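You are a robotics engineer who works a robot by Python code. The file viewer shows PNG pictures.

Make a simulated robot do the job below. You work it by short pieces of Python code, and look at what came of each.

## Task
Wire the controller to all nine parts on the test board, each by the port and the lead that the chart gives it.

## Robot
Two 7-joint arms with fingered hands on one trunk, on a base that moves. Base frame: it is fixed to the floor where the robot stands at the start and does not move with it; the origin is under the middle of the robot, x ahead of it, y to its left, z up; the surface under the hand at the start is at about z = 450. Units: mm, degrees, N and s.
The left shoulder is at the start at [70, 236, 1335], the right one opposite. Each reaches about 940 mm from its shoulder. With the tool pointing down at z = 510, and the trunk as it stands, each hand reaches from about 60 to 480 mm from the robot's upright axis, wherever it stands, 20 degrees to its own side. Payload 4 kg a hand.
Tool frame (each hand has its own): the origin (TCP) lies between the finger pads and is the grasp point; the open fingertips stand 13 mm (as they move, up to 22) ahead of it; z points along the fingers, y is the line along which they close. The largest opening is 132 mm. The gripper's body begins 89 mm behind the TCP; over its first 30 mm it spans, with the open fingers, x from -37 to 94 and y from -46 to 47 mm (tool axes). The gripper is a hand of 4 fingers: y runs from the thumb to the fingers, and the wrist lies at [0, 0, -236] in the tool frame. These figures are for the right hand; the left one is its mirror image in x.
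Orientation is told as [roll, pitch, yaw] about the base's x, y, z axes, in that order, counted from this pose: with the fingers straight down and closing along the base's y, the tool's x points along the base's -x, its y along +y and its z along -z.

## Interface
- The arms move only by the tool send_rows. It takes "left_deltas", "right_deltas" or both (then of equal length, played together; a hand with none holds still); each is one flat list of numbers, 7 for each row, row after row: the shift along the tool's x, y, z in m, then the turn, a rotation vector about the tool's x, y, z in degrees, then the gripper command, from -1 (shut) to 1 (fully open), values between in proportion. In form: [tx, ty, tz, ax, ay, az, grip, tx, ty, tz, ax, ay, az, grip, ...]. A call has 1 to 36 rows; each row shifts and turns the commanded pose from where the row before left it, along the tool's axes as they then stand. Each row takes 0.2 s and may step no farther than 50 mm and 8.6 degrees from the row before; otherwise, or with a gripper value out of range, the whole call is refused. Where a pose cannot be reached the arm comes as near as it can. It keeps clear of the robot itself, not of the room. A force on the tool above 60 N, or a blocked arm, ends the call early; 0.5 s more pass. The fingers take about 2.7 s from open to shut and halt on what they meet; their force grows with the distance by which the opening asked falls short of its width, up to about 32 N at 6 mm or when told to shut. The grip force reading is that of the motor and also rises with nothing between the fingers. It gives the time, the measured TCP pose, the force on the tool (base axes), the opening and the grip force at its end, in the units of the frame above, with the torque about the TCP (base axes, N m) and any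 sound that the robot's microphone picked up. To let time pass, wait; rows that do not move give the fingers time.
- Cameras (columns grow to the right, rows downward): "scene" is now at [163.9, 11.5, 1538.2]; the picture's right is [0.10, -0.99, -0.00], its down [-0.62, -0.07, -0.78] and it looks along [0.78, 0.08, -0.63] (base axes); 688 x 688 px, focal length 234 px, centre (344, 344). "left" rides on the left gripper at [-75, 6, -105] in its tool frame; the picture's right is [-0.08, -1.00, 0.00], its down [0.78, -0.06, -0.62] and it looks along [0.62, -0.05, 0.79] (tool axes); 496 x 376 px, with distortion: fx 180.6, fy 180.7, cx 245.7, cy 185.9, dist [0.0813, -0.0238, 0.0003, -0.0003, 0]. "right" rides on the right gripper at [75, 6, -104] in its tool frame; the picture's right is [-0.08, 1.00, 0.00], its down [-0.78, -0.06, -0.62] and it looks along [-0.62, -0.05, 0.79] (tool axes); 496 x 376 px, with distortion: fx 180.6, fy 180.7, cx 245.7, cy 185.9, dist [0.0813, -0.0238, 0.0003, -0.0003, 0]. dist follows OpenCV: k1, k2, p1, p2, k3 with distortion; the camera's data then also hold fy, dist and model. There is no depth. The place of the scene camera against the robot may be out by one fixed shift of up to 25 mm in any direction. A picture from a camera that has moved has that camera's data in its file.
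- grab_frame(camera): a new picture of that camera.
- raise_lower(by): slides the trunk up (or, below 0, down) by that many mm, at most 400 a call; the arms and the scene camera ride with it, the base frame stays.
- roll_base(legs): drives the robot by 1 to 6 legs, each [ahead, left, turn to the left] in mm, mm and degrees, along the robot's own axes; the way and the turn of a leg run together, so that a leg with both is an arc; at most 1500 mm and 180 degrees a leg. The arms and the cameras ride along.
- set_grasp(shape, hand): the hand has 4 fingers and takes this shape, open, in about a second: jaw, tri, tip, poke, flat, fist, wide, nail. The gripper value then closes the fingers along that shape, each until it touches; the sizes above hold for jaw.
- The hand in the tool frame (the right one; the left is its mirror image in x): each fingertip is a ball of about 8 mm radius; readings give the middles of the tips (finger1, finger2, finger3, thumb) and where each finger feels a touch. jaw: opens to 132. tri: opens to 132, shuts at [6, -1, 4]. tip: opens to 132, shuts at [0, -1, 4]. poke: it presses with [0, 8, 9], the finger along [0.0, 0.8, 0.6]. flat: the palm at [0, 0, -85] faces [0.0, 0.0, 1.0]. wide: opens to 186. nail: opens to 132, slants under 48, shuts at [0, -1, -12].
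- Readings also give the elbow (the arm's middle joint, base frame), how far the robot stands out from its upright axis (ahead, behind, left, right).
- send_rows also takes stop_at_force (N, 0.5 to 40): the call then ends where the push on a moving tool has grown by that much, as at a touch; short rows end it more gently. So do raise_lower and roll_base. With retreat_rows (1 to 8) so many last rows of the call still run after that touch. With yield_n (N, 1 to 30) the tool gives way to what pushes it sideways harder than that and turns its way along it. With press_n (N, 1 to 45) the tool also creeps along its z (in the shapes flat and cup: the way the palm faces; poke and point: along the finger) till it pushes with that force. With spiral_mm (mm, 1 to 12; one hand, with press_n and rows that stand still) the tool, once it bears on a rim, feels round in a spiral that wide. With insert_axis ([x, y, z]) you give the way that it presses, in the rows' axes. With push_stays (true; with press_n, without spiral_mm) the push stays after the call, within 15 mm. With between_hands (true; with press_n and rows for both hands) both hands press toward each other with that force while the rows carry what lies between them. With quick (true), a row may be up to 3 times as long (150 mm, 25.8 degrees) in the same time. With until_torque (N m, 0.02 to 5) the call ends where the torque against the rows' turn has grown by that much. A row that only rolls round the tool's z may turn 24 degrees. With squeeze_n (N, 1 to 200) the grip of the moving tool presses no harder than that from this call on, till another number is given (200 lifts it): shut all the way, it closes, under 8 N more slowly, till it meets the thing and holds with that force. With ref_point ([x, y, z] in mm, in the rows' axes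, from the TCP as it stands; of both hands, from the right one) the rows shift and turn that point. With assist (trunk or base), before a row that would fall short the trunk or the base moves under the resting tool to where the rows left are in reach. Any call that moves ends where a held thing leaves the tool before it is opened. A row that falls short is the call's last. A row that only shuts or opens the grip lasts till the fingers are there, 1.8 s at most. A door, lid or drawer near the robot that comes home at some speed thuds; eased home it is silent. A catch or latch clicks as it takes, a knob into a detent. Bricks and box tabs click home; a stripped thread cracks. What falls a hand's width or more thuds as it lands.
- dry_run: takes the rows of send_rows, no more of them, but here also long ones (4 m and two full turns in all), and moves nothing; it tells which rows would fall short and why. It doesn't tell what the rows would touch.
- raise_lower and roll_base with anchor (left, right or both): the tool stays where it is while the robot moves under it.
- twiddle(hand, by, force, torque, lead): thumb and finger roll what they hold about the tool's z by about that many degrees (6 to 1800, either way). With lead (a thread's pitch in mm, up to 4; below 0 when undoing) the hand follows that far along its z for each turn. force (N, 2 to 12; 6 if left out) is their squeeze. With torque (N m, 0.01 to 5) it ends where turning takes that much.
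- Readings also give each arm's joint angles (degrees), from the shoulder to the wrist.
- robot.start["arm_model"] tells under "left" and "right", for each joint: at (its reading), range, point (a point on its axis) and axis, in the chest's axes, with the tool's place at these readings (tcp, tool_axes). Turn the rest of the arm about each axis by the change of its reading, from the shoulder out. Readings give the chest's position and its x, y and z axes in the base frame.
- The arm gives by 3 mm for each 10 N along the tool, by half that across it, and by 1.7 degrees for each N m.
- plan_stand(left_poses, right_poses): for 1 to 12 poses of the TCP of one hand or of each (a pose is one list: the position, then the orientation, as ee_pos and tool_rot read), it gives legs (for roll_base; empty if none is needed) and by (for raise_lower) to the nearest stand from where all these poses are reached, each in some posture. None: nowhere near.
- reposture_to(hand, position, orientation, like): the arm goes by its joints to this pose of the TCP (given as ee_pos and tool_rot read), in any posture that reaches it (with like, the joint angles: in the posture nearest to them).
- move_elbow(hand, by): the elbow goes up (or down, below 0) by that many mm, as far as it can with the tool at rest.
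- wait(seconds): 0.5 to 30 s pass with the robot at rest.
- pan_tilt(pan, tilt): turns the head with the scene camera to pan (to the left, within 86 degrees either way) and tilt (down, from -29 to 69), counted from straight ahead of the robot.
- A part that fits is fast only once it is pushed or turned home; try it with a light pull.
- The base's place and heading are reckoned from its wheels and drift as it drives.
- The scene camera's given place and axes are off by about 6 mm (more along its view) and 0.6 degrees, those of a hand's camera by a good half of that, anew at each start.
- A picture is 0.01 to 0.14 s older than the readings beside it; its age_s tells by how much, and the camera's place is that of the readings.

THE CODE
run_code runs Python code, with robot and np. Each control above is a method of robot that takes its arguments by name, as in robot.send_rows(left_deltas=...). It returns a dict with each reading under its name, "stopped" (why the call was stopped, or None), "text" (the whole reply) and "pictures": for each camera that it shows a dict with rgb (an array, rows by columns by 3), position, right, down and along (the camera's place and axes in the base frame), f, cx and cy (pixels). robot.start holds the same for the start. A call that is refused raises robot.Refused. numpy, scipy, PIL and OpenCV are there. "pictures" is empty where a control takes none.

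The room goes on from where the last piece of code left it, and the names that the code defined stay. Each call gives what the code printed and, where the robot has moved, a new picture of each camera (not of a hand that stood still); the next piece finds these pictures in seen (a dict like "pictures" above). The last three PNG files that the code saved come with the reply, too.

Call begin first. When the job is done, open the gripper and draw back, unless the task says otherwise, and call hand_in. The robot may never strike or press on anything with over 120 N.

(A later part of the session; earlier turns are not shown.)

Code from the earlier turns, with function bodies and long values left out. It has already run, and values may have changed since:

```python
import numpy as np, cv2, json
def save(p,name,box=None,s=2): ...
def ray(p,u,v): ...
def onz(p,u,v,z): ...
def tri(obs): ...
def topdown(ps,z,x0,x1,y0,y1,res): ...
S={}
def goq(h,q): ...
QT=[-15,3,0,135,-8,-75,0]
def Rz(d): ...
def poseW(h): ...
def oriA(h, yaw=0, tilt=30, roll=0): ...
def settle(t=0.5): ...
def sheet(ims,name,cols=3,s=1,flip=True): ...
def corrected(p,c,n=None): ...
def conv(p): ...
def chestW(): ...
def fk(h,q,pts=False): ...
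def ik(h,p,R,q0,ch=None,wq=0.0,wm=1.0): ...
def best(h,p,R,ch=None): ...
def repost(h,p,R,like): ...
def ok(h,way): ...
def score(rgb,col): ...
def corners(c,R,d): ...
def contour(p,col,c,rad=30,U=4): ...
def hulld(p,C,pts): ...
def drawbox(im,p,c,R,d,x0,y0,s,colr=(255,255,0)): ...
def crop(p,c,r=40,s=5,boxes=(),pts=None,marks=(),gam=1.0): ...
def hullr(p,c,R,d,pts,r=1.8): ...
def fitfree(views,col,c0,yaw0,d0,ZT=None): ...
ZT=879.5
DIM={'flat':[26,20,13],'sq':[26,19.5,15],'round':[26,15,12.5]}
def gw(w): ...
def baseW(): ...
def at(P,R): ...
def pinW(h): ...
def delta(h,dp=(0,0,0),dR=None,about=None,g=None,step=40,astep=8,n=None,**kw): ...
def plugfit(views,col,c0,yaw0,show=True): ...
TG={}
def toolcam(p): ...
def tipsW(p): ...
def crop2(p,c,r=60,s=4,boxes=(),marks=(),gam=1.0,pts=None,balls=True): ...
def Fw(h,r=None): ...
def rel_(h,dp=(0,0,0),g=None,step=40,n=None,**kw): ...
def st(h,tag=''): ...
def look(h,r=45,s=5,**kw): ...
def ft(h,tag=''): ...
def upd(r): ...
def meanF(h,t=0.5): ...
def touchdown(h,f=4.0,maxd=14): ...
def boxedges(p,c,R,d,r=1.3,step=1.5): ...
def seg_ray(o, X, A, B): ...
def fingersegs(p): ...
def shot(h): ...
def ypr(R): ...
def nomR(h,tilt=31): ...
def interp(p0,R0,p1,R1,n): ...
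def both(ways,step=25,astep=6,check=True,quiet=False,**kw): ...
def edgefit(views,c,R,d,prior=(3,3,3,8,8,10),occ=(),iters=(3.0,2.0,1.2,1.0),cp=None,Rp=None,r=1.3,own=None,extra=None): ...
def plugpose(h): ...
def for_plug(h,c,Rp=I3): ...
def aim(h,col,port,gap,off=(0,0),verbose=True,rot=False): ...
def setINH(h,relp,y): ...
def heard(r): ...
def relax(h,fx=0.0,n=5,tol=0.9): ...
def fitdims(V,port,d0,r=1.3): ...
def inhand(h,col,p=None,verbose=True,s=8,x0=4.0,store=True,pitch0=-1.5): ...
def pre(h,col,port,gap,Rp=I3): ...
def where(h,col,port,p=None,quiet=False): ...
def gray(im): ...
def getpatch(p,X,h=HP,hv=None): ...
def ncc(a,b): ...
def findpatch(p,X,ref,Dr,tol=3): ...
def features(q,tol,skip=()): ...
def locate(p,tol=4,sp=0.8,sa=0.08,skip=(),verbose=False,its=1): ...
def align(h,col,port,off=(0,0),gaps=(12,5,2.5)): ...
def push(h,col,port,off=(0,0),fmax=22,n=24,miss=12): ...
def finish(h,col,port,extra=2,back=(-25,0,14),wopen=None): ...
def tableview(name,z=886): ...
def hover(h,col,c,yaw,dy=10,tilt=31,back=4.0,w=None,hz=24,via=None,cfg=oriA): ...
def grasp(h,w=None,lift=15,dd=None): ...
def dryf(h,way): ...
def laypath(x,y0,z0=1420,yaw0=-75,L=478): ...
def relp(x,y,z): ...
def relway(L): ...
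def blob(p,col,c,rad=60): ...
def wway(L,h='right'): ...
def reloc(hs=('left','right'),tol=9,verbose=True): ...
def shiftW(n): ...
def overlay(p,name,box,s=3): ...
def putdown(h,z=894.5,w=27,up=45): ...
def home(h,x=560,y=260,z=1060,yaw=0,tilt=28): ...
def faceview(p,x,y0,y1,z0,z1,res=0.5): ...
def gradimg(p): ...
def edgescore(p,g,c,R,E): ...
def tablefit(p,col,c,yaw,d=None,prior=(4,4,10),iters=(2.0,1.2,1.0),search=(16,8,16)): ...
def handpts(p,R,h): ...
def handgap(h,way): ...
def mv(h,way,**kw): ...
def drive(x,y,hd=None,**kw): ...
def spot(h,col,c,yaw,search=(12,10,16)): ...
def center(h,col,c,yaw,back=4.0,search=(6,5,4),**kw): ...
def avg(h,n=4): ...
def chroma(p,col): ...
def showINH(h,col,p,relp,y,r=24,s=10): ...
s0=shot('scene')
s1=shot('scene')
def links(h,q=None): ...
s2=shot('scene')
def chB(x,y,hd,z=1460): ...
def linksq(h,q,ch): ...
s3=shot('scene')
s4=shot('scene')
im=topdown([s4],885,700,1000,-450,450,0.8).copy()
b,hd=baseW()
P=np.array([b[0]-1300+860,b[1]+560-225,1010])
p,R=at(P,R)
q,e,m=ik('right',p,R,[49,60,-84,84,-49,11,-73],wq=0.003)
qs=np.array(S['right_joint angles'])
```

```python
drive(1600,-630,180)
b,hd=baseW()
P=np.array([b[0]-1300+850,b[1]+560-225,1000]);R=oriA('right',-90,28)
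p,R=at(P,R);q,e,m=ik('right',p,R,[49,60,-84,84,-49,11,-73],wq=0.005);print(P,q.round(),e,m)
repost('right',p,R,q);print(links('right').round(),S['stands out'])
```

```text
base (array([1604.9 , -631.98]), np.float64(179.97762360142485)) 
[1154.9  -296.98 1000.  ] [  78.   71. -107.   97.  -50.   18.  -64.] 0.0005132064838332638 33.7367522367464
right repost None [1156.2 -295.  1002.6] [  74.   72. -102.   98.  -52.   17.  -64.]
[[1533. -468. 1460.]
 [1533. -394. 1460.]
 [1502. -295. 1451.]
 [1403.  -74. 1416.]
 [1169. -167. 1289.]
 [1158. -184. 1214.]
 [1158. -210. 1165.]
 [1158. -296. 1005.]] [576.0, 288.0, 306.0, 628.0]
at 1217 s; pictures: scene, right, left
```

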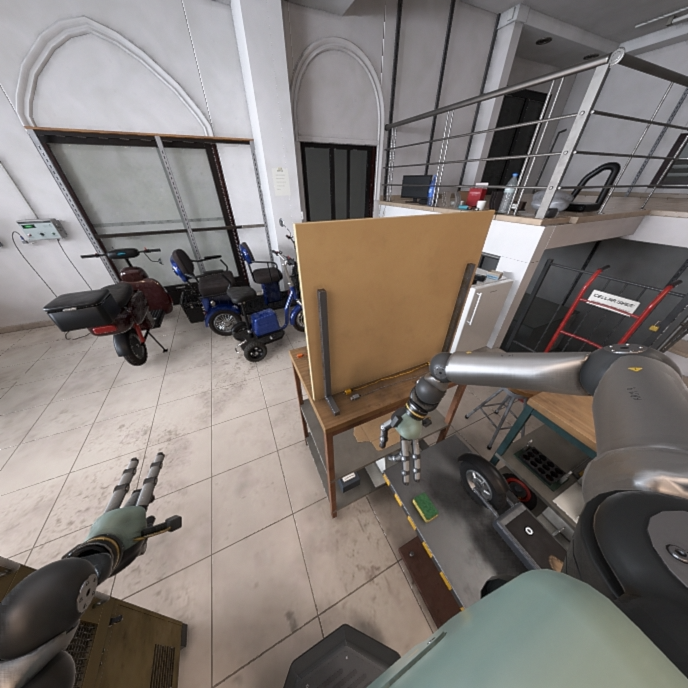

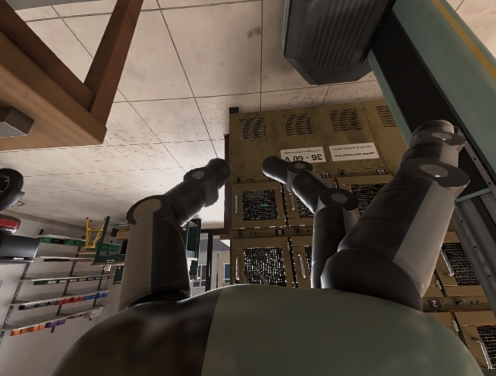

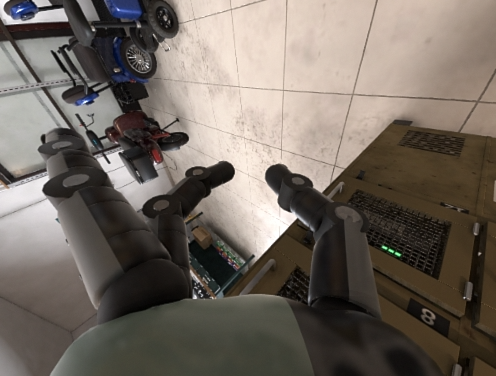

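```python
q=np.array(S['right_joint angles'],float)
for bx,by in ((1290,-560),(1350,-560)):
  ch=chB(bx,by,180);q1=q.copy();print(bx,by)
  for P,yw,tl in (([822,-226,891],-90,28),([822,-226,1000],-90,28),([850,-220,1100],-95,45),([865,-220,1250],-100,65),([870,-220,1400],-110,80),([870,-220,1430],-125,86)):
    p,R=at(P,oriA('right',yw,tl));q1,e,m=ik('right',p,R,q1,ch=ch,wq=0.005);L=linksq('right',q1,ch);print(' ',q1.round(),round(e,1),round(m),L[3].round(),L[4].round(),L[5].round())
# try the descent here in free air to see how the elbow drifts
for i in range(3):
    rel_('right',[0,0,-35],step=10);print(np.round(S['right_joint angles']),links('right')[[3,4,5,7]].round().tolist())
rel_('right',[0,0,105],step=10);print(np.round(S['right_joint angles']),links('right')[[3,4,5,7]].round().tolist())
```

```text
1290 -560
  [  64.   58. -105.   78.  -41.   21.  -70.] 0.0 42 [1041.  -44. 1361.] [ 833. -102. 1181.] [ 823. -113. 1103.]
  [  81.   67. -110.   93.  -49.   21.  -63.] 0.0 35 [1067.  -15. 1425.] [ 835. -100. 1289.] [ 823. -113. 1212.]
  [  88.   82. -109.  100.  -49.   37.  -62.] 0.0 35 [1146.   15. 1447.] [ 890.  -38. 1344.] [ 866.  -51. 1270.]
  [  95.   95. -103.  106.  -49.   56.  -52.] 0.0 35 [1226.   24. 1453.] [ 947.    5. 1417.] [ 904.   -5. 1352.]
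  [ 128.  110. -112.  114.  -47.   59.  -28.] 0.0 30 [1289.   12. 1395.] [1020.   15. 1479.] [ 952.    2. 1442.]
  [ 114.  121. -102.  127.  -25.   46.  -10.] 0.0 17 [1358.  -10. 1392.] [1085.  -12. 1461.] [1009.  -24. 1447.]
1350 -560
  [  66.   49. -107.   62.  -44.   28.  -71.] 0.0 40 [1057.  -83. 1352.] [ 835. -111. 1181.] [ 823. -113. 1103.]
  [  83.   58. -112.   80.  -50.   27.  -64.] 0.0 34 [1079.  -45. 1423.] [ 838. -108. 1289.] [ 823. -113. 1212.]
  [  88.   72. -109.   88.  -49.   41.  -62.] 0.0 35 [1151.   -2. 1446.] [ 891.  -44. 1344.] [ 866.  -51. 1270.]
  [  93.   86. -102.   96.  -46.   58.  -50.] 0.0 38 [1227.   20. 1457.] [ 949.    3. 1416.] [ 904.   -5. 1352.]
  [ 106.   99. -102.  107.  -27.   60.  -20.] 0.0 37 [1305.   23. 1448.] [1024.   14. 1471.] [ 952.    2. 1442.]
  [ 123.  111. -112.  120.  -24.   43.  -11.] 0.0 24 [1358.   10. 1398.] [1084.   -7. 1461.] [1009.  -24. 1447.]
[  70.   69. -103.   94.  -48.   17.  -66.] [[1392.0, -81.0, 1402.0], [1168.0, -167.0, 1253.0], [1159.0, -184.0, 1177.0], [1158.0, -296.0, 969.0]]
[  66.   66. -104.   89.  -44.   18.  -68.] [[1381.0, -89.0, 1385.0], [1167.0, -167.0, 1219.0], [1158.0, -183.0, 1143.0], [1157.0, -295.0, 935.0]]
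[  64.   63. -107.   84.  -39.   18.  -69.] [[1369.0, -99.0, 1372.0], [1168.0, -168.0, 1187.0], [1159.0, -183.0, 1110.0], [1159.0, -295.0, 902.0]]
[  74.   72. -101.   98.  -52.   17.  -65.] [[1404.0, -73.0, 1418.0], [1170.0, -166.0, 1291.0], [1159.0, -183.0, 1215.0], [1159.0, -294.0, 1007.0]]
at 1223 s; pictures: scene
```

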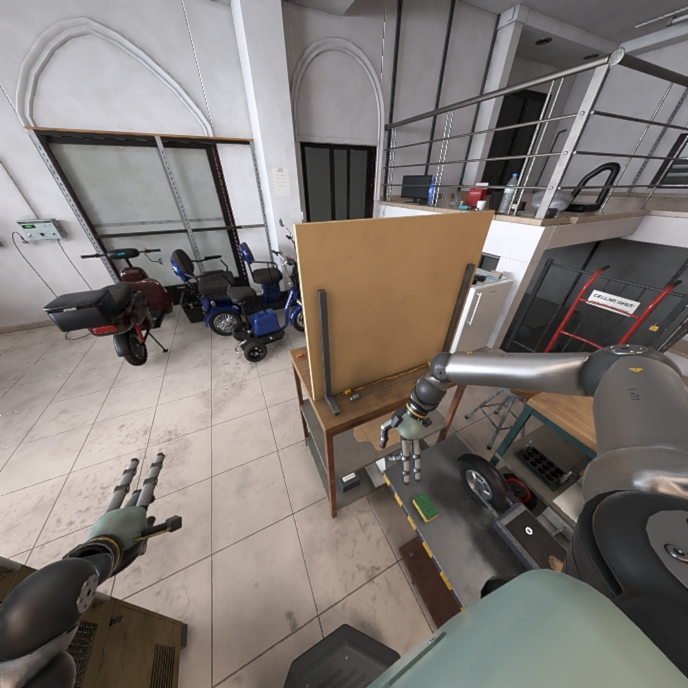

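```python
drive(1400,-570,180)
drive(1335,-570,180,stop_at_force=10);settle()
print(pinW('right'),Fw('right').round(1),S['stands out'])
rp=shot('right');s5=shot('scene')
save(cv2.resize(rp['rgb'][::-1,::-1],None,fx=2.5,fy=2.5,interpolation=cv2.INTER_CUBIC),'a.png',s=1)
```

```text
base (array([1399.2 , -574.12]), np.float64(179.87762360142483)) 
base (array([1332.64, -563.46]), np.float64(179.7776236014248)) 
[ 887.27 -227.23 1001.21] [ 0.  -0.4 -0.1] [576.0, 288.0, 308.0, 628.0]
at 1228 s; pictures: scene, right, left, a.png
```

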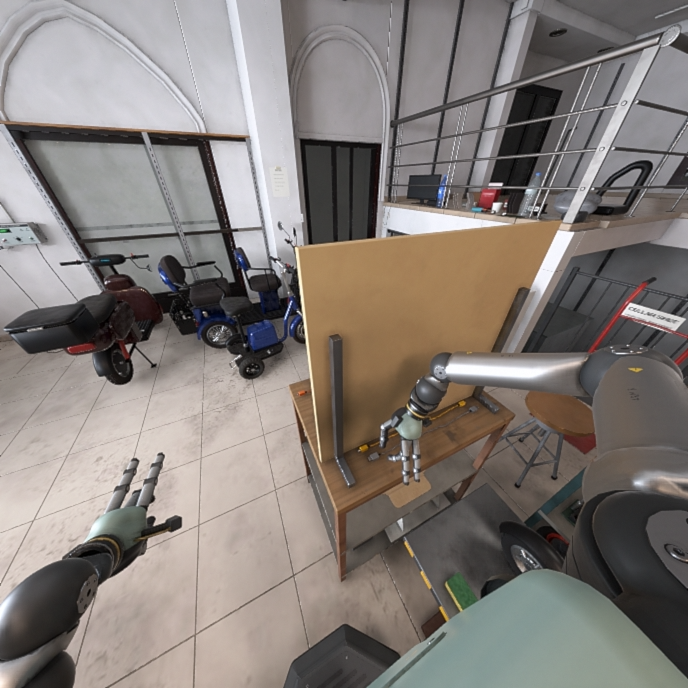

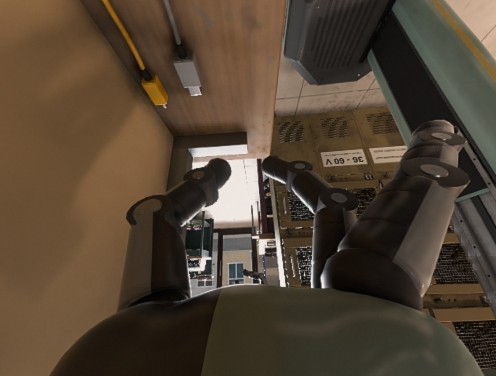

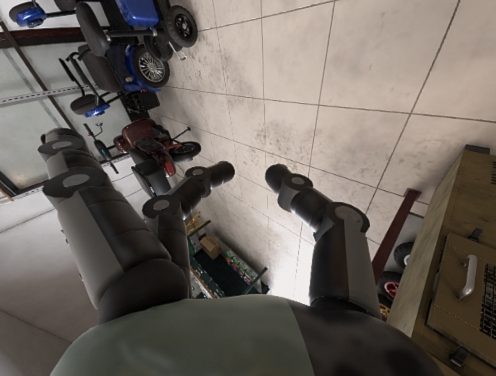

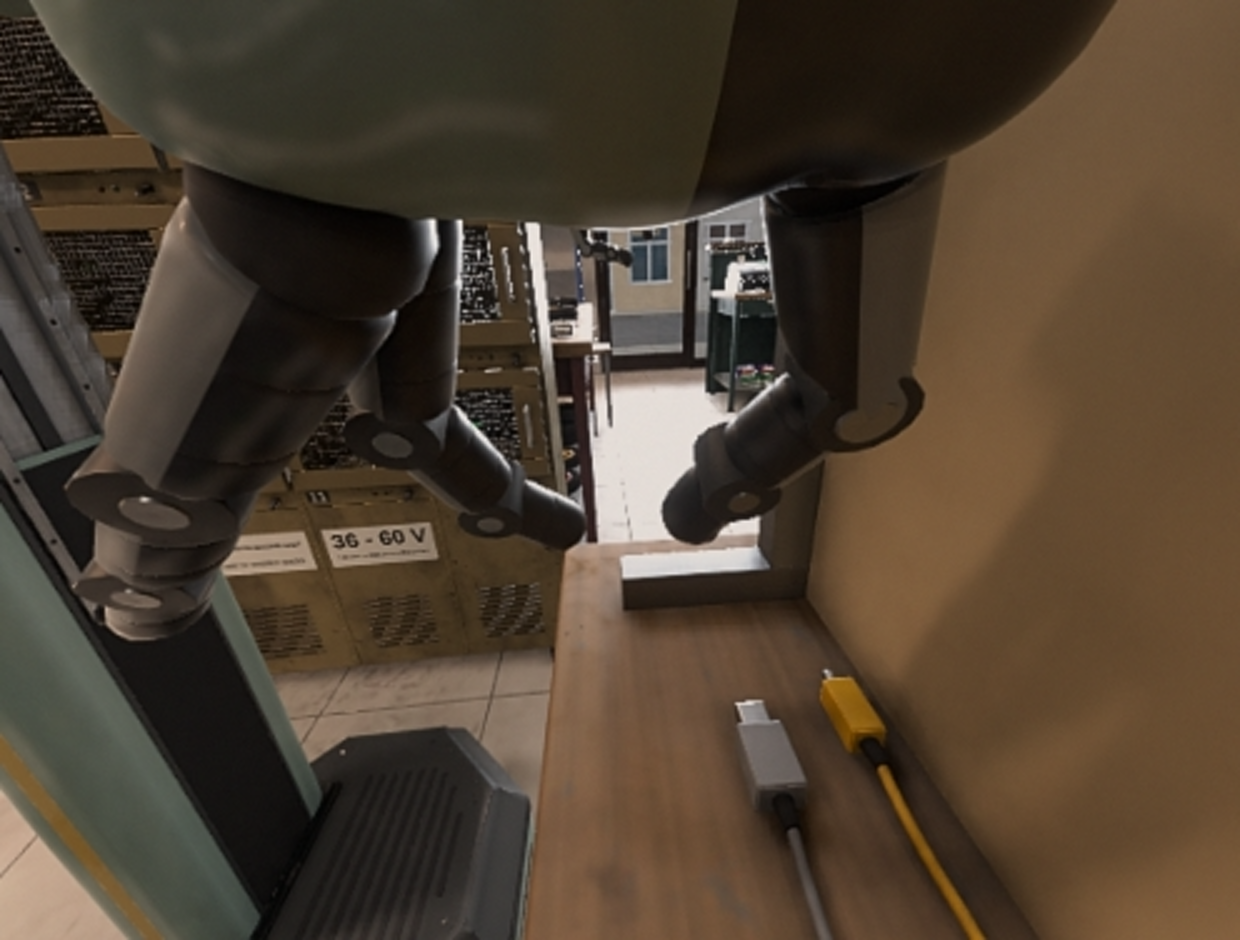

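```python
def un(u,v): return (495-(u+.5)/2.5+.5,375-(v+.5)/2.5+.5)
print('board foot',[onz(rp,*un(*uv),ZT).round(1) for uv in ((808,600),(1035,935))])
print('foot',[onz(rp,*un(*uv),ZT).round(1) for uv in ((623,609),(806,598))],'edge',onz(rp,*un(530,900),ZT).round(1))
cg=onz(rp,*un(772,765),ZT+9);cy=onz(rp,*un(853,712),ZT+9);print(cg,cy)
cg,yg,pts=tablefit(rp,'grey',cg[:2],-90,search=(6,6,10));cy,yy,pts2=tablefit(rp,'yellow',cy[:2],-90,search=(6,6,10));print(cg,yg,cy,yy)
sheet([crop(rp,cg,r=33,s=6,boxes=[(cg,Rz(yg),DIM['sq'])],gam=.7),crop(rp,cy,r=33,s=6,boxes=[(cy,Rz(yy),DIM['round'])],gam=.7)],'a.png')
o,Rt=toolcam(rp)
for uv in ((922,400),(945,170),(1115,5)):
    oo,d=ray(rp,*un(*uv));ot=Rt.T@(oo-o);dt=Rt.T@d;print([(ot+dt*(x-ot[0])/dt[0]).round() for x in (0,12,30)])
```

```text
board foot [array([ 776.6, -326.3,  879.5]), array([ 777.7, -177. ,  879.5])]
foot [array([ 889. , -330.2,  879.5]), array([ 777. , -328.2,  879.5])] edge [ 928.3 -197.2  879.5]
[ 838.08 -225.56  888.5 ] [ 795.71 -244.89  888.5 ]
[ 838.28 -227.31  886.1 ] -90.50510291450529 [ 795.79 -246.35  886.01] -87.98256714133768
[array([  0., -66., -37.]), array([ 12., -54., -49.]), array([ 30., -36., -67.])]
[array([  0., -45., -82.]), array([ 12., -37., -87.]), array([ 30., -24., -93.])]
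[array([  0., -56., -98.]), array([  12.,  -46., -100.]), array([  30.,  -30., -103.])]
at 1228 s; pictures: a.png
```

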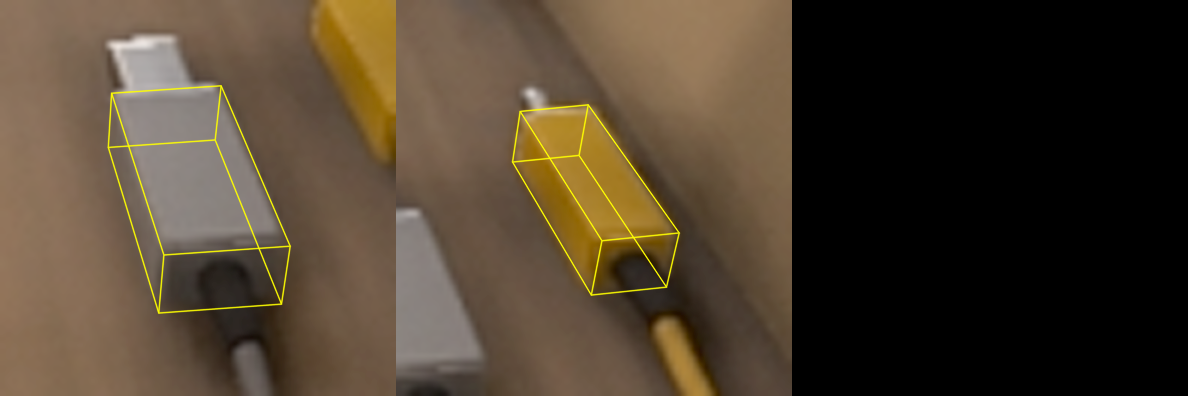

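```python
R=oriA('right',-88,31,-6)
mv('right',[at([870,-223,950],R)],g=gw(26),step=15);print(np.round(S['right_joint angles']),links('right')[[3,4,5,7]].round().tolist())
r=mv('right',[at([843,-222.5,917],R)],step=6,stop_at_force=4);settle()
print(pinW('right'),Fw('right').round(1),S['right_touch'],links('right')[[3,4,5,7]].round().tolist())
im=center('right','grey',cg,yg,5);rp=avg('right')
sheet([im,crop(rp,TG['right']['c']+[0,-15,0],r=20,s=10,gam=0.8)],'a.png')
```

```text
[  66.   69. -103.   90.  -40.   20.  -73.] [[1130.0, -13.0, 1395.0], [909.0, -81.0, 1233.0], [894.0, -98.0, 1158.0], [876.0, -221.0, 957.0]]
Traceback (most recent call last):
  File "code146", line 4, in <module>
    print(pinW('right'),Fw('right').round(1),S['right_touch'],links('right')[[3,4,5,7]].round().tolist())
                                             ~^^^^^^^^^^^^^^^
KeyError: 'right_touch'
at 1233 s; pictures: scene, right
```

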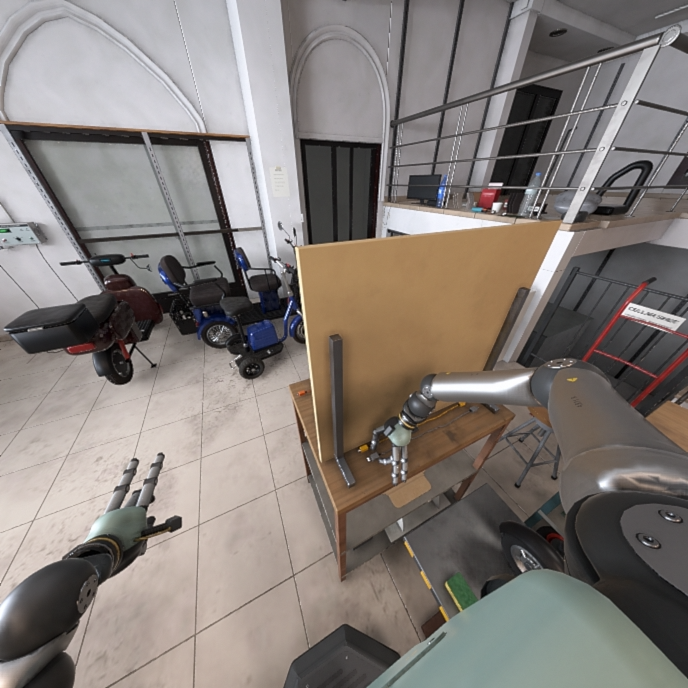

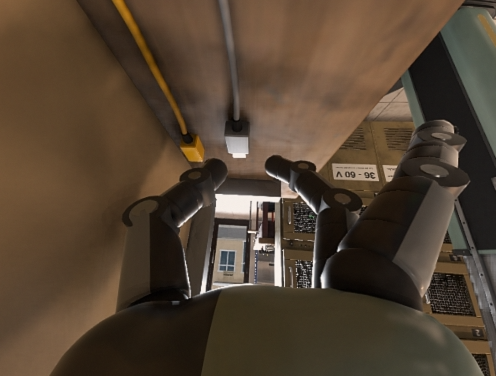

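```python
print(pinW('right'),Fw('right').round(1),S.get('right_touch'),links('right')[[3,4,5,7]].round().tolist())
im=center('right','grey',cg,yg,5);rp=avg('right')
sheet([im,crop(rp,TG['right']['c']+[0,-15,0],r=20,s=10,gam=0.8)],'a.png')
```

```text
[ 844.2  -224.35  916.96] [-0.3  0.4  0.5] None [[1097.0, -36.0, 1371.0], [880.0, -87.0, 1199.0], [864.0, -99.0, 1123.0], [847.0, -222.0, 921.0]]
right grey plug [ 837.5 -228.8  886.1] -91.2 corr [-6.2  0.1  0. ] pin z 915.5
at 1233 s; pictures: a.png
```

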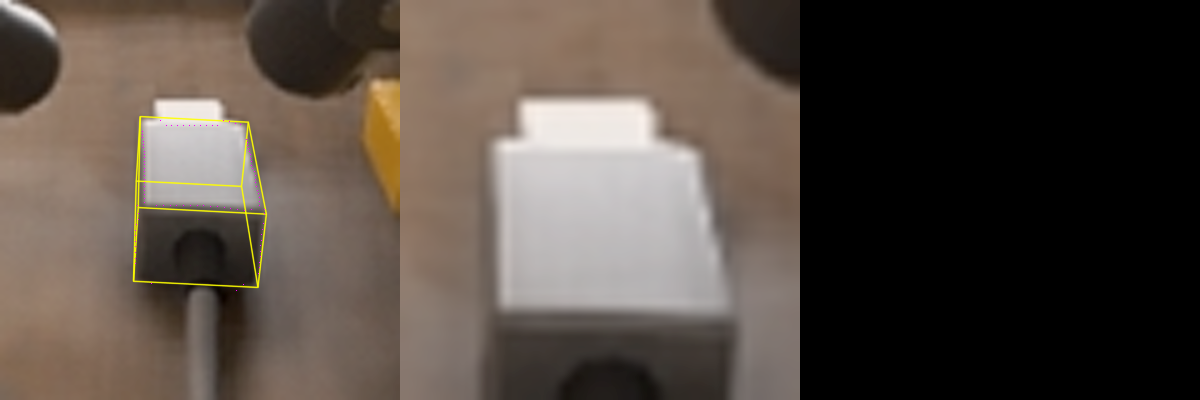

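```python
a=grasp('right',lift=12,dd=TG['right']['dd']+[1.2,0,0])
print(links('right')[[3,4,5,7]].round().tolist())
o,im=inhand('right','grey',x0=4.5)
sheet(a+[im],'a.png',cols=3)
```

```text
right down: F [0.7 0.8 5.2] pin [ 838.8 -224.7  891.9] [ 838.5 -223.7  892.4] touch [None, [5.4, 19.3, 14.3], None, None]
held w 16.2 gf 31.5 [True, True, False, True]
[[1089.0, -42.0, 1363.0], [874.0, -88.0, 1187.0], [859.0, -98.0, 1110.0], [843.0, -221.0, 909.0]]
right in hand [ 3.2  2.6 -2.8 -5.7 -3.4  2.3]
at 1244 s; pictures: scene, right, a.png
```

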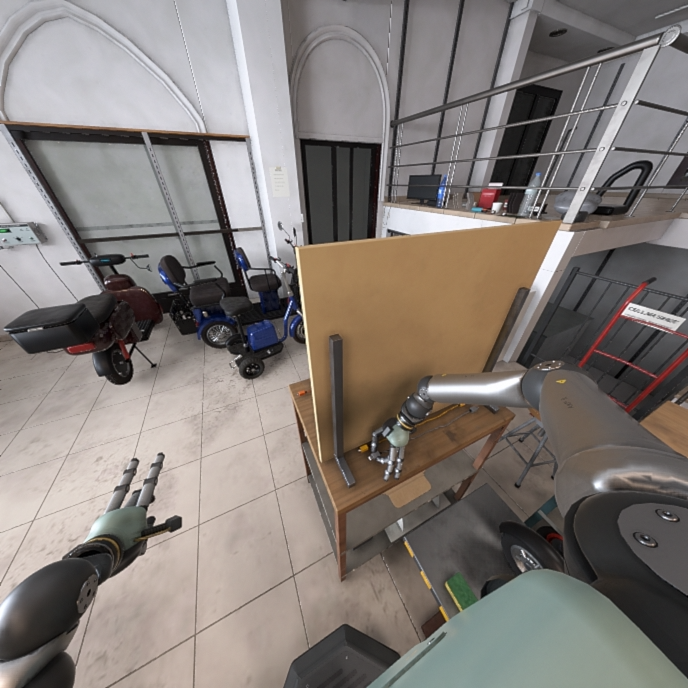

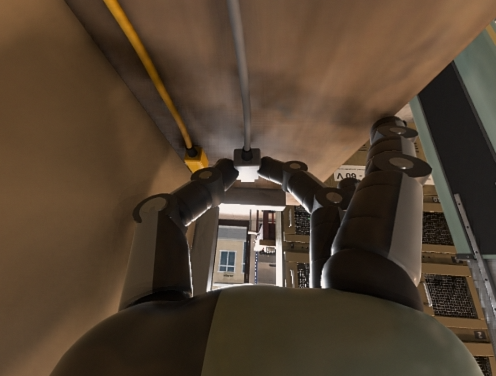

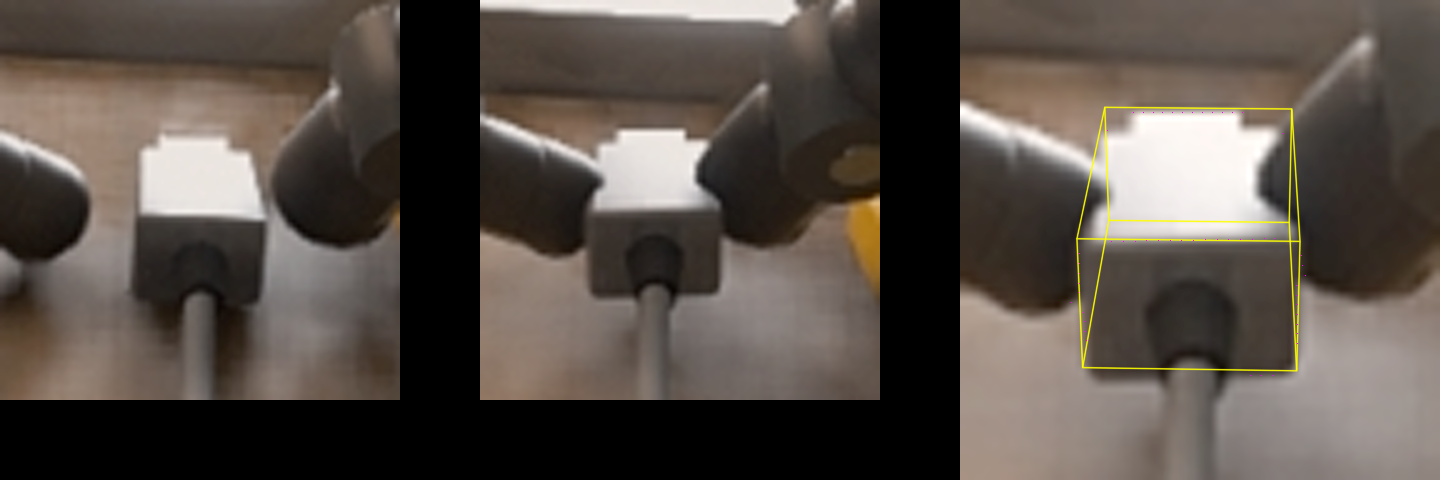

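```python
ims=[]
for P,yw,tl,ro in (([860,-222,960],-90,31,-3),([872,-215,1060],-93,42,0),([882,-200,1170],-98,55,0),([885,-190,1280],-103,68,0)):
    mv('right',at(P,oriA('right',yw,tl,ro)),step=12,astep=3)
    L=links('right');print(np.round(S['right_joint angles']),L[[3,4,5,7]].round().tolist(),S['right_grip_width'],Fw('right').round(1))
    if L[4:7,0].min()<865: break
```

```text
[  67.   68. -100.   88.  -45.   21.  -70.] [[1122.0, -15.0, 1395.0], [893.0, -81.0, 1245.0], [879.0, -96.0, 1169.0], [867.0, -219.0, 967.0]] 16.1 [ 0.5 -0.9 -0.1]
[ 72.  76. -95.  92. -53.  34. -68.] [[1158.0, 2.0, 1423.0], [902.0, -46.0, 1316.0], [884.0, -58.0, 1240.0], [875.0, -216.0, 1065.0]] 16.1 [ 0.2 -0.9  0.1]
[ 75.  86. -88.  96. -55.  49. -63.] [[1214.0, 18.0, 1447.0], [940.0, 2.0, 1383.0], [912.0, -6.0, 1310.0], [886.0, -198.0, 1175.0]] 16.1 [-0.1 -0.6  0.5]
[ 77.  96. -83. 100. -46.  62. -50.] [[1271.0, 24.0, 1466.0], [992.0, 33.0, 1434.0], [945.0, 29.0, 1371.0], [895.0, -184.0, 1282.0]] 16.1 [ 0.4  0.4 -0.4]
at 1253 s; pictures: scene, right
```

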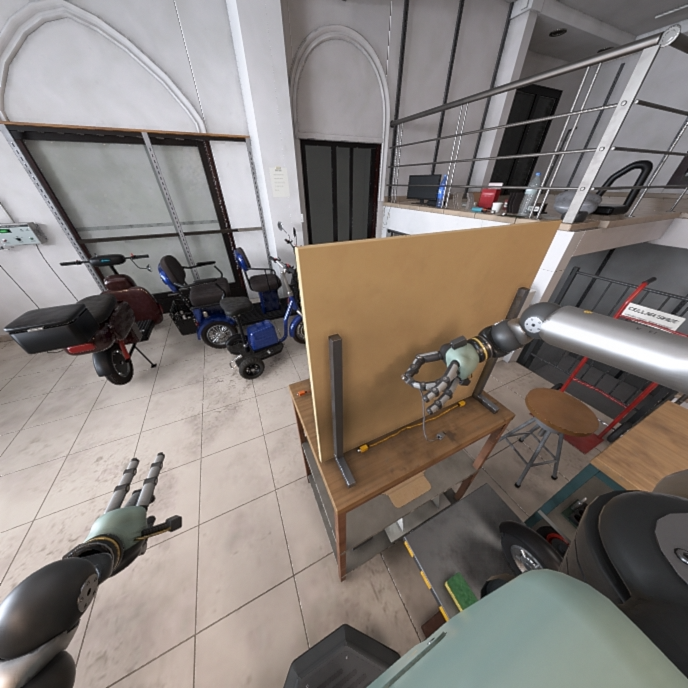

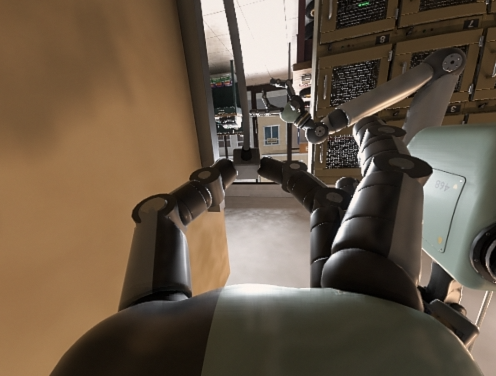

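```python
for P,yw,tl,ro in (([885,-160,1350],-107,76,0),([888,-150,1410],-112,82,0)):
    mv('right',at(P,oriA('right',yw,tl,ro)),step=6,astep=3)
    L=links('right');print(np.round(S['right_joint angles']),L[[3,4,5,7]].round().tolist(),S['right_grip_width'],Fw('right').round(1))
settle(2);s6=shot('scene');save(crop(s6,np.array([880,-120,1150.]),r=110,s=4),'a.png',s=1)
drive(1560,-620,180)
# travel posture
ch=chestW()
for rp_,yw,tl in (((600,-150,1400),0,86),((600,-120,1400),20,86),((640,-200,1400),0,86),((560,-100,1400),30,86)):
    p,R=at(relp(*rp_),oriA('right',180+yw,tl));q,e,m=ik('right',p,R,QT,wq=0.003);L=links('right',q);print(rp_,q.round(),round(e,1),round(m),(Rz(-180)@(L[3]-ch[0])).round())
```

```text
[ 87. 100. -88.  98. -41.  69. -40.] [[1296.0, 22.0, 1463.0], [1017.0, 62.0, 1460.0], [959.0, 64.0, 1407.0], [890.0, -155.0, 1351.0]] 16.4 [-0.1 -0.5 -0.3]
[ 97. 105. -91. 102. -31.  70. -25.] [[1330.0, 18.0, 1453.0], [1053.0, 67.0, 1479.0], [983.0, 71.0, 1445.0], [895.0, -146.0, 1413.0]] 16.4 [ 0.1 -0.1 -0.7]
base (array([1564.08, -620.66]), np.float64(179.7776236014248)) 
(600, -150, 1400) [ 76.  50. -73. 138. -50. -85.  39.] 0.0 6 [ 304. -484.  -49.]
(600, -120, 1400) [ 16.  12.  -1. 137. -43. -55. -42.] 0.0 7 [ 190. -305. -318.]
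(640, -200, 1400) [ 28.  36. -37. 133.  35. -64. -75.] 0.0 11 [ 223. -426. -246.]
(560, -100, 1400) [ 18.  27.  -3. 141. -50. -43. -21.] 0.0 3 [ 187. -394. -285.]
at 1267 s; pictures: scene, right, left, a.png
```

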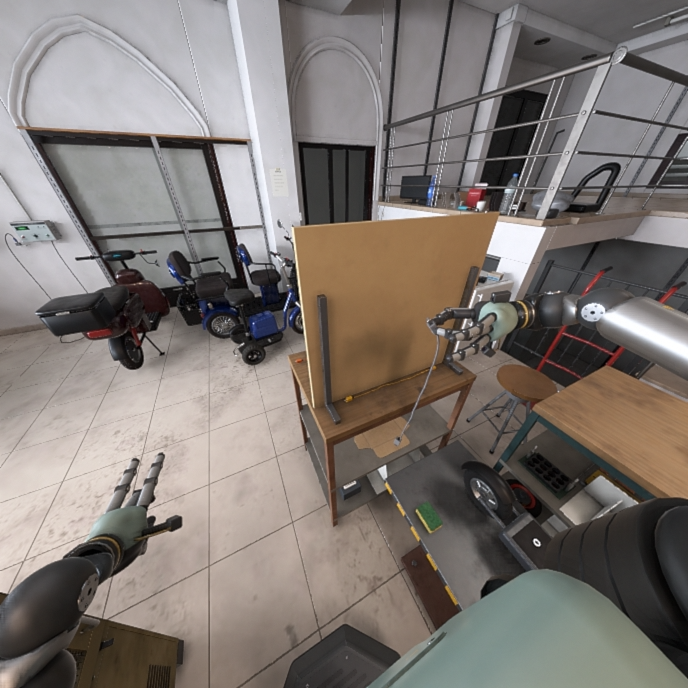

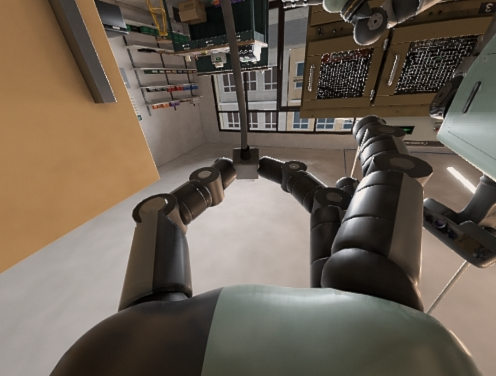

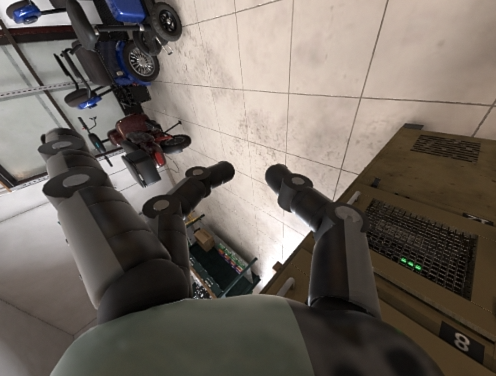

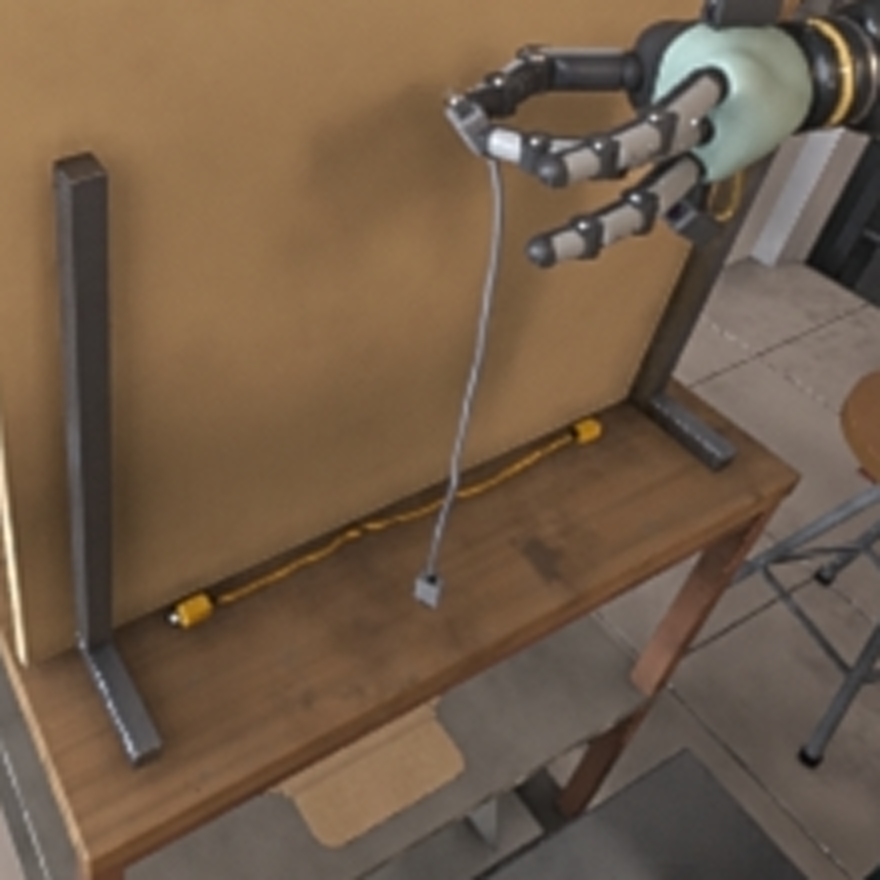

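```python
drive(1750,-680,180)
upd(robot.pan_tilt(pan=0,tilt=35))
way=[at(relp(600,-380,1380),oriA('right',180+40,84)),at(relp(720,-200,1330),oriA('right',180+5,86))]
print(dryf('right',way))
for w in way:
    mv('right',w,step=20,astep=4);print(np.round(S['right_joint angles']),S['stands out'])
r=upd(robot.move_elbow(hand='right',by=-300));print(r['stopped'],np.round(S['right_joint angles']),S['stands out'],pinW('right'))
```

```text
base (array([1742.62, -681.27]), np.float64(179.57762360142482)) 
every row is in reach
[ 100.   96. -107.  109.   -2.   27.   -7.] [626.0, 288.0, 308.0, 648.0]
[  89.   54. -113.  115.   29.  -53.  -12.] [739.0, 288.0, 312.0, 580.0]
None [ 17.  16. -13. 116.   3. -44. -73.] [739.0, 288.0, 312.0, 390.0] [1023.21 -478.39 1329.42]
at 1284 s; pictures: scene, right, left
```

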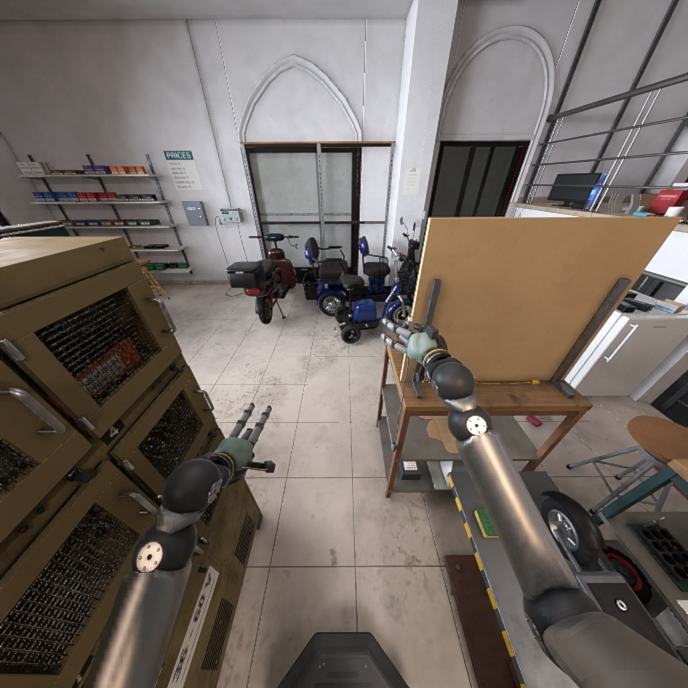

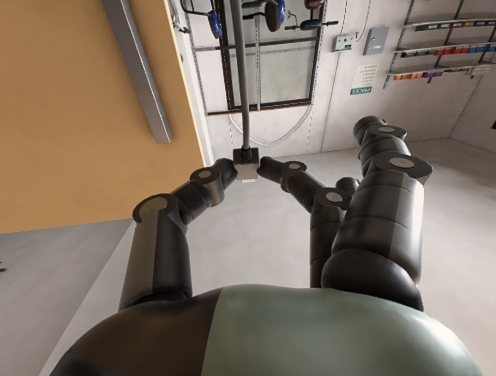

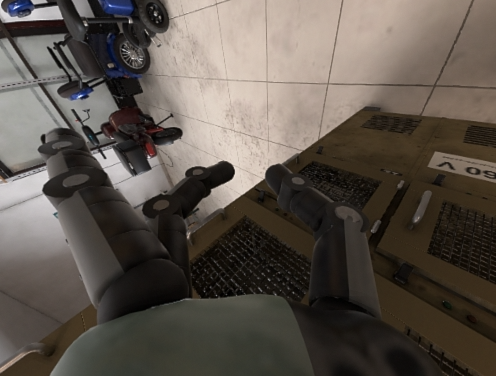

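```python
QH=[22,0,-8,112,0,-45,-80]
print(linksq('right',QH,chB(0,0,0)).round())
goq('right',QH)
sc=shot('scene')
print('cab',onz(sc,257,528,0).round(),'table',onz(sc,406,402,879.5).round(),onz(sc,383,341,879.5).round(),baseW(),pinW('right'))
R=poseW('right')[1];print(R.round(2))
```

```text
[[  66. -162. 1460.]
 [  66. -236. 1460.]
 [ 105. -236. 1364.]
 [ 226. -231. 1151.]
 [ 446. -193. 1322.]
 [ 502. -183. 1377.]
 [ 557. -176. 1376.]
 [ 736. -153. 1373.]]
right None [160.1, 230.3, 1373.1] [59.8, 47.3, -70.6, 112.4, 19.6, -51.1, -23.8] [759.0, 288.0, 311.0, 547.0]
cab [ 1079. -1190.     0.] table [ 894. -409.  880.] [ 424. -445.  880.] (array([1742.48, -681.27]), np.float64(179.67762360142484)) [1004.04 -526.62 1372.85]
[[ 0.04  0.12 -0.99]
 [-0.12 -0.99 -0.13]
 [-0.99  0.12 -0.03]]
at 1290 s; pictures: scene, right
```

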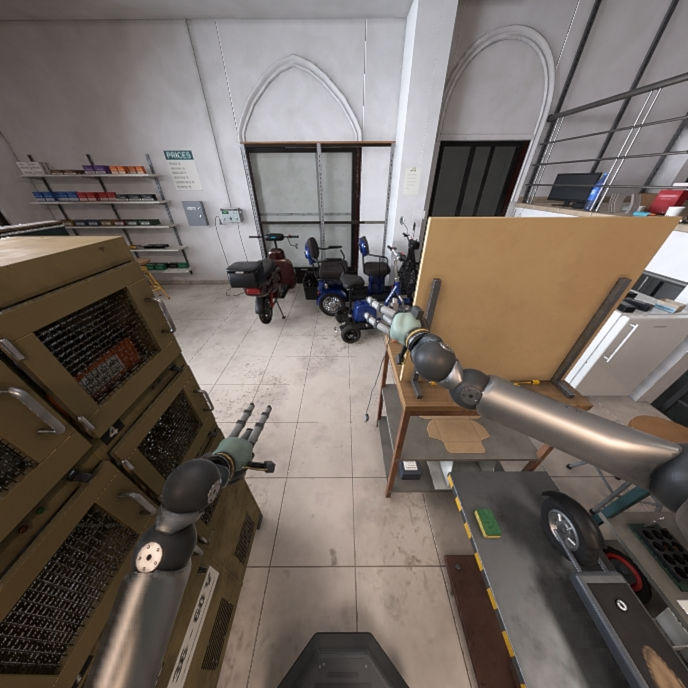

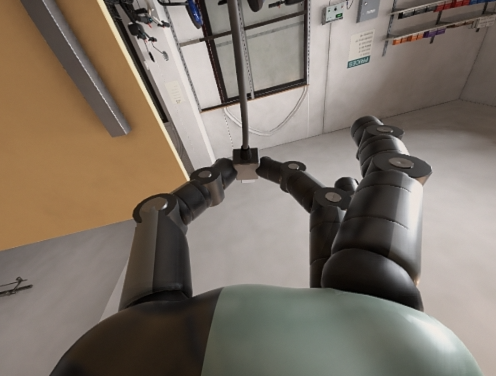

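```python
r=upd(robot.move_elbow(hand='right',by=-300));print(r['stopped'],np.round(S['right_joint angles']),S['stands out'],pinW('right'))
QH=[10,4,-2,112,0,-42,-85]
print(linksq('right',QH,chB(0,0,0)).round())
goq('right',QH)
```

```text
None [ 23.   7. -13. 113.   3. -46. -74.] [759.0, 288.0, 313.0, 329.0] [1005.13 -527.79 1376.37]
[[  66. -162. 1460.]
 [  66. -236. 1460.]
 [  84. -243. 1358.]
 [ 158. -259. 1125.]
 [ 412. -244. 1247.]
 [ 478. -239. 1288.]
 [ 533. -239. 1279.]
 [ 711. -237. 1248.]]
right None [199.3, 150.6, 1251.3] [28.9, 46.3, -46.2, 112.6, 20.8, -46.8, -44.5] [732.0, 288.0, 312.0, 555.0]
at 1298 s; pictures: scene, right
```

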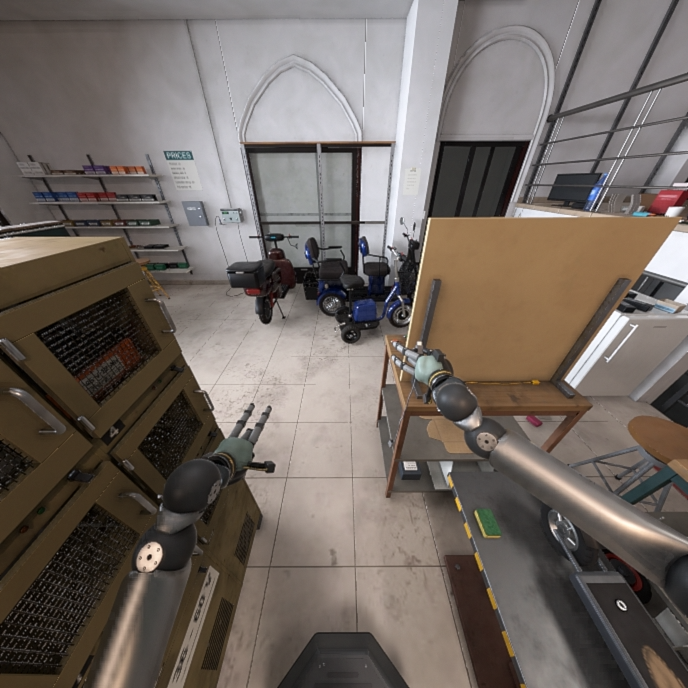

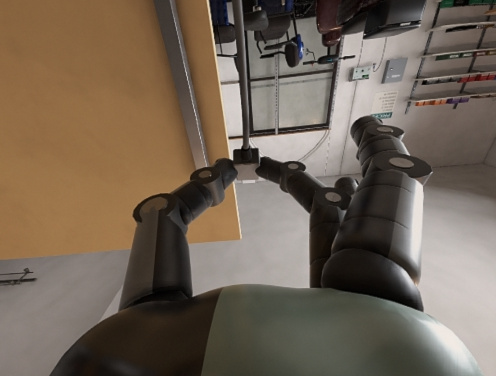

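```python
mv('right',at(relp(730,-140,1400),oriA('right',180+3,86)),step=20)
for i in range(2):
    r=upd(robot.move_elbow(hand='right',by=-300));print(r['stopped'],np.round(S['right_joint angles']),S['stands out'],pinW('right'))
drive(1650,-785,180)
sc=shot('scene');print(links('right').round())
```

```text
None [ 28.   4. -20. 115.  22. -55. -94.] [749.0, 288.0, 312.0, 313.0] [1012.22 -536.16 1399.8 ]
None [ 28.   4. -20. 115.  22. -55. -94.] [748.0, 288.0, 312.0, 313.0] [1013.87 -536.75 1399.98]
base (array([1654.74, -784.54]), np.float64(179.57762360142482)) 
[[1586. -624. 1462.]
 [1586. -551. 1462.]
 [1538. -543. 1370.]
 [1399. -537. 1169.]
 [1214. -634. 1358.]
 [1165. -631. 1419.]
 [1110. -634. 1415.]
 [ 929. -642. 1403.]]
at 1309 s; pictures: scene, right, left
```

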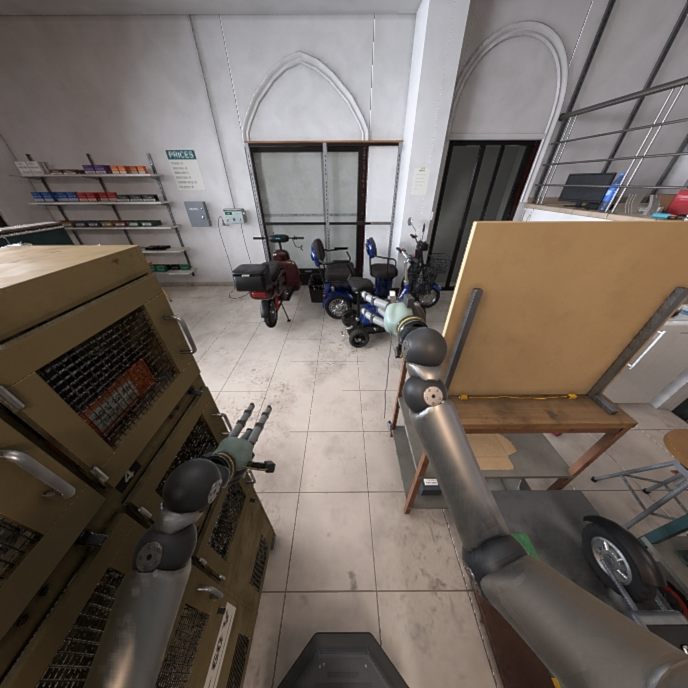

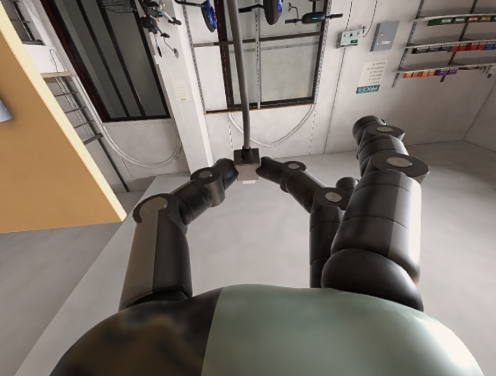

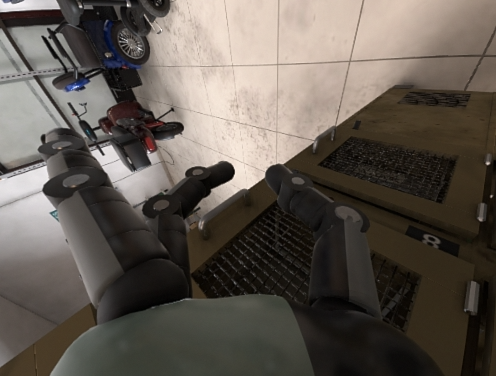

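```python
drive(1250,-785,180);sc=shot('scene');upd(robot.pan_tilt(pan=-30,tilt=45));sd=shot('scene')
im=topdown([sd],879.5,300,1000,-700,-200,1.0).copy()
for g in range(300,1001,50):
    q=int((1000-g));cv2.line(im,(0,q),(12,q),(255,255,0),1);cv2.putText(im,f'{g}',(14,q+4),0,.4,(255,255,0))
for g in range(-700,-199,50):
    q=int((-200-g));cv2.line(im,(q,0),(q,10),(255,255,0),1);cv2.putText(im,f'{g}',(q-12,22),0,.4,(255,255,0))
save(im,'b.png',s=1)
```

```text
base (array([1243.46, -785.88]), np.float64(-179.92237639857518))
at 1316 s; pictures: scene, right, left, b.png
```

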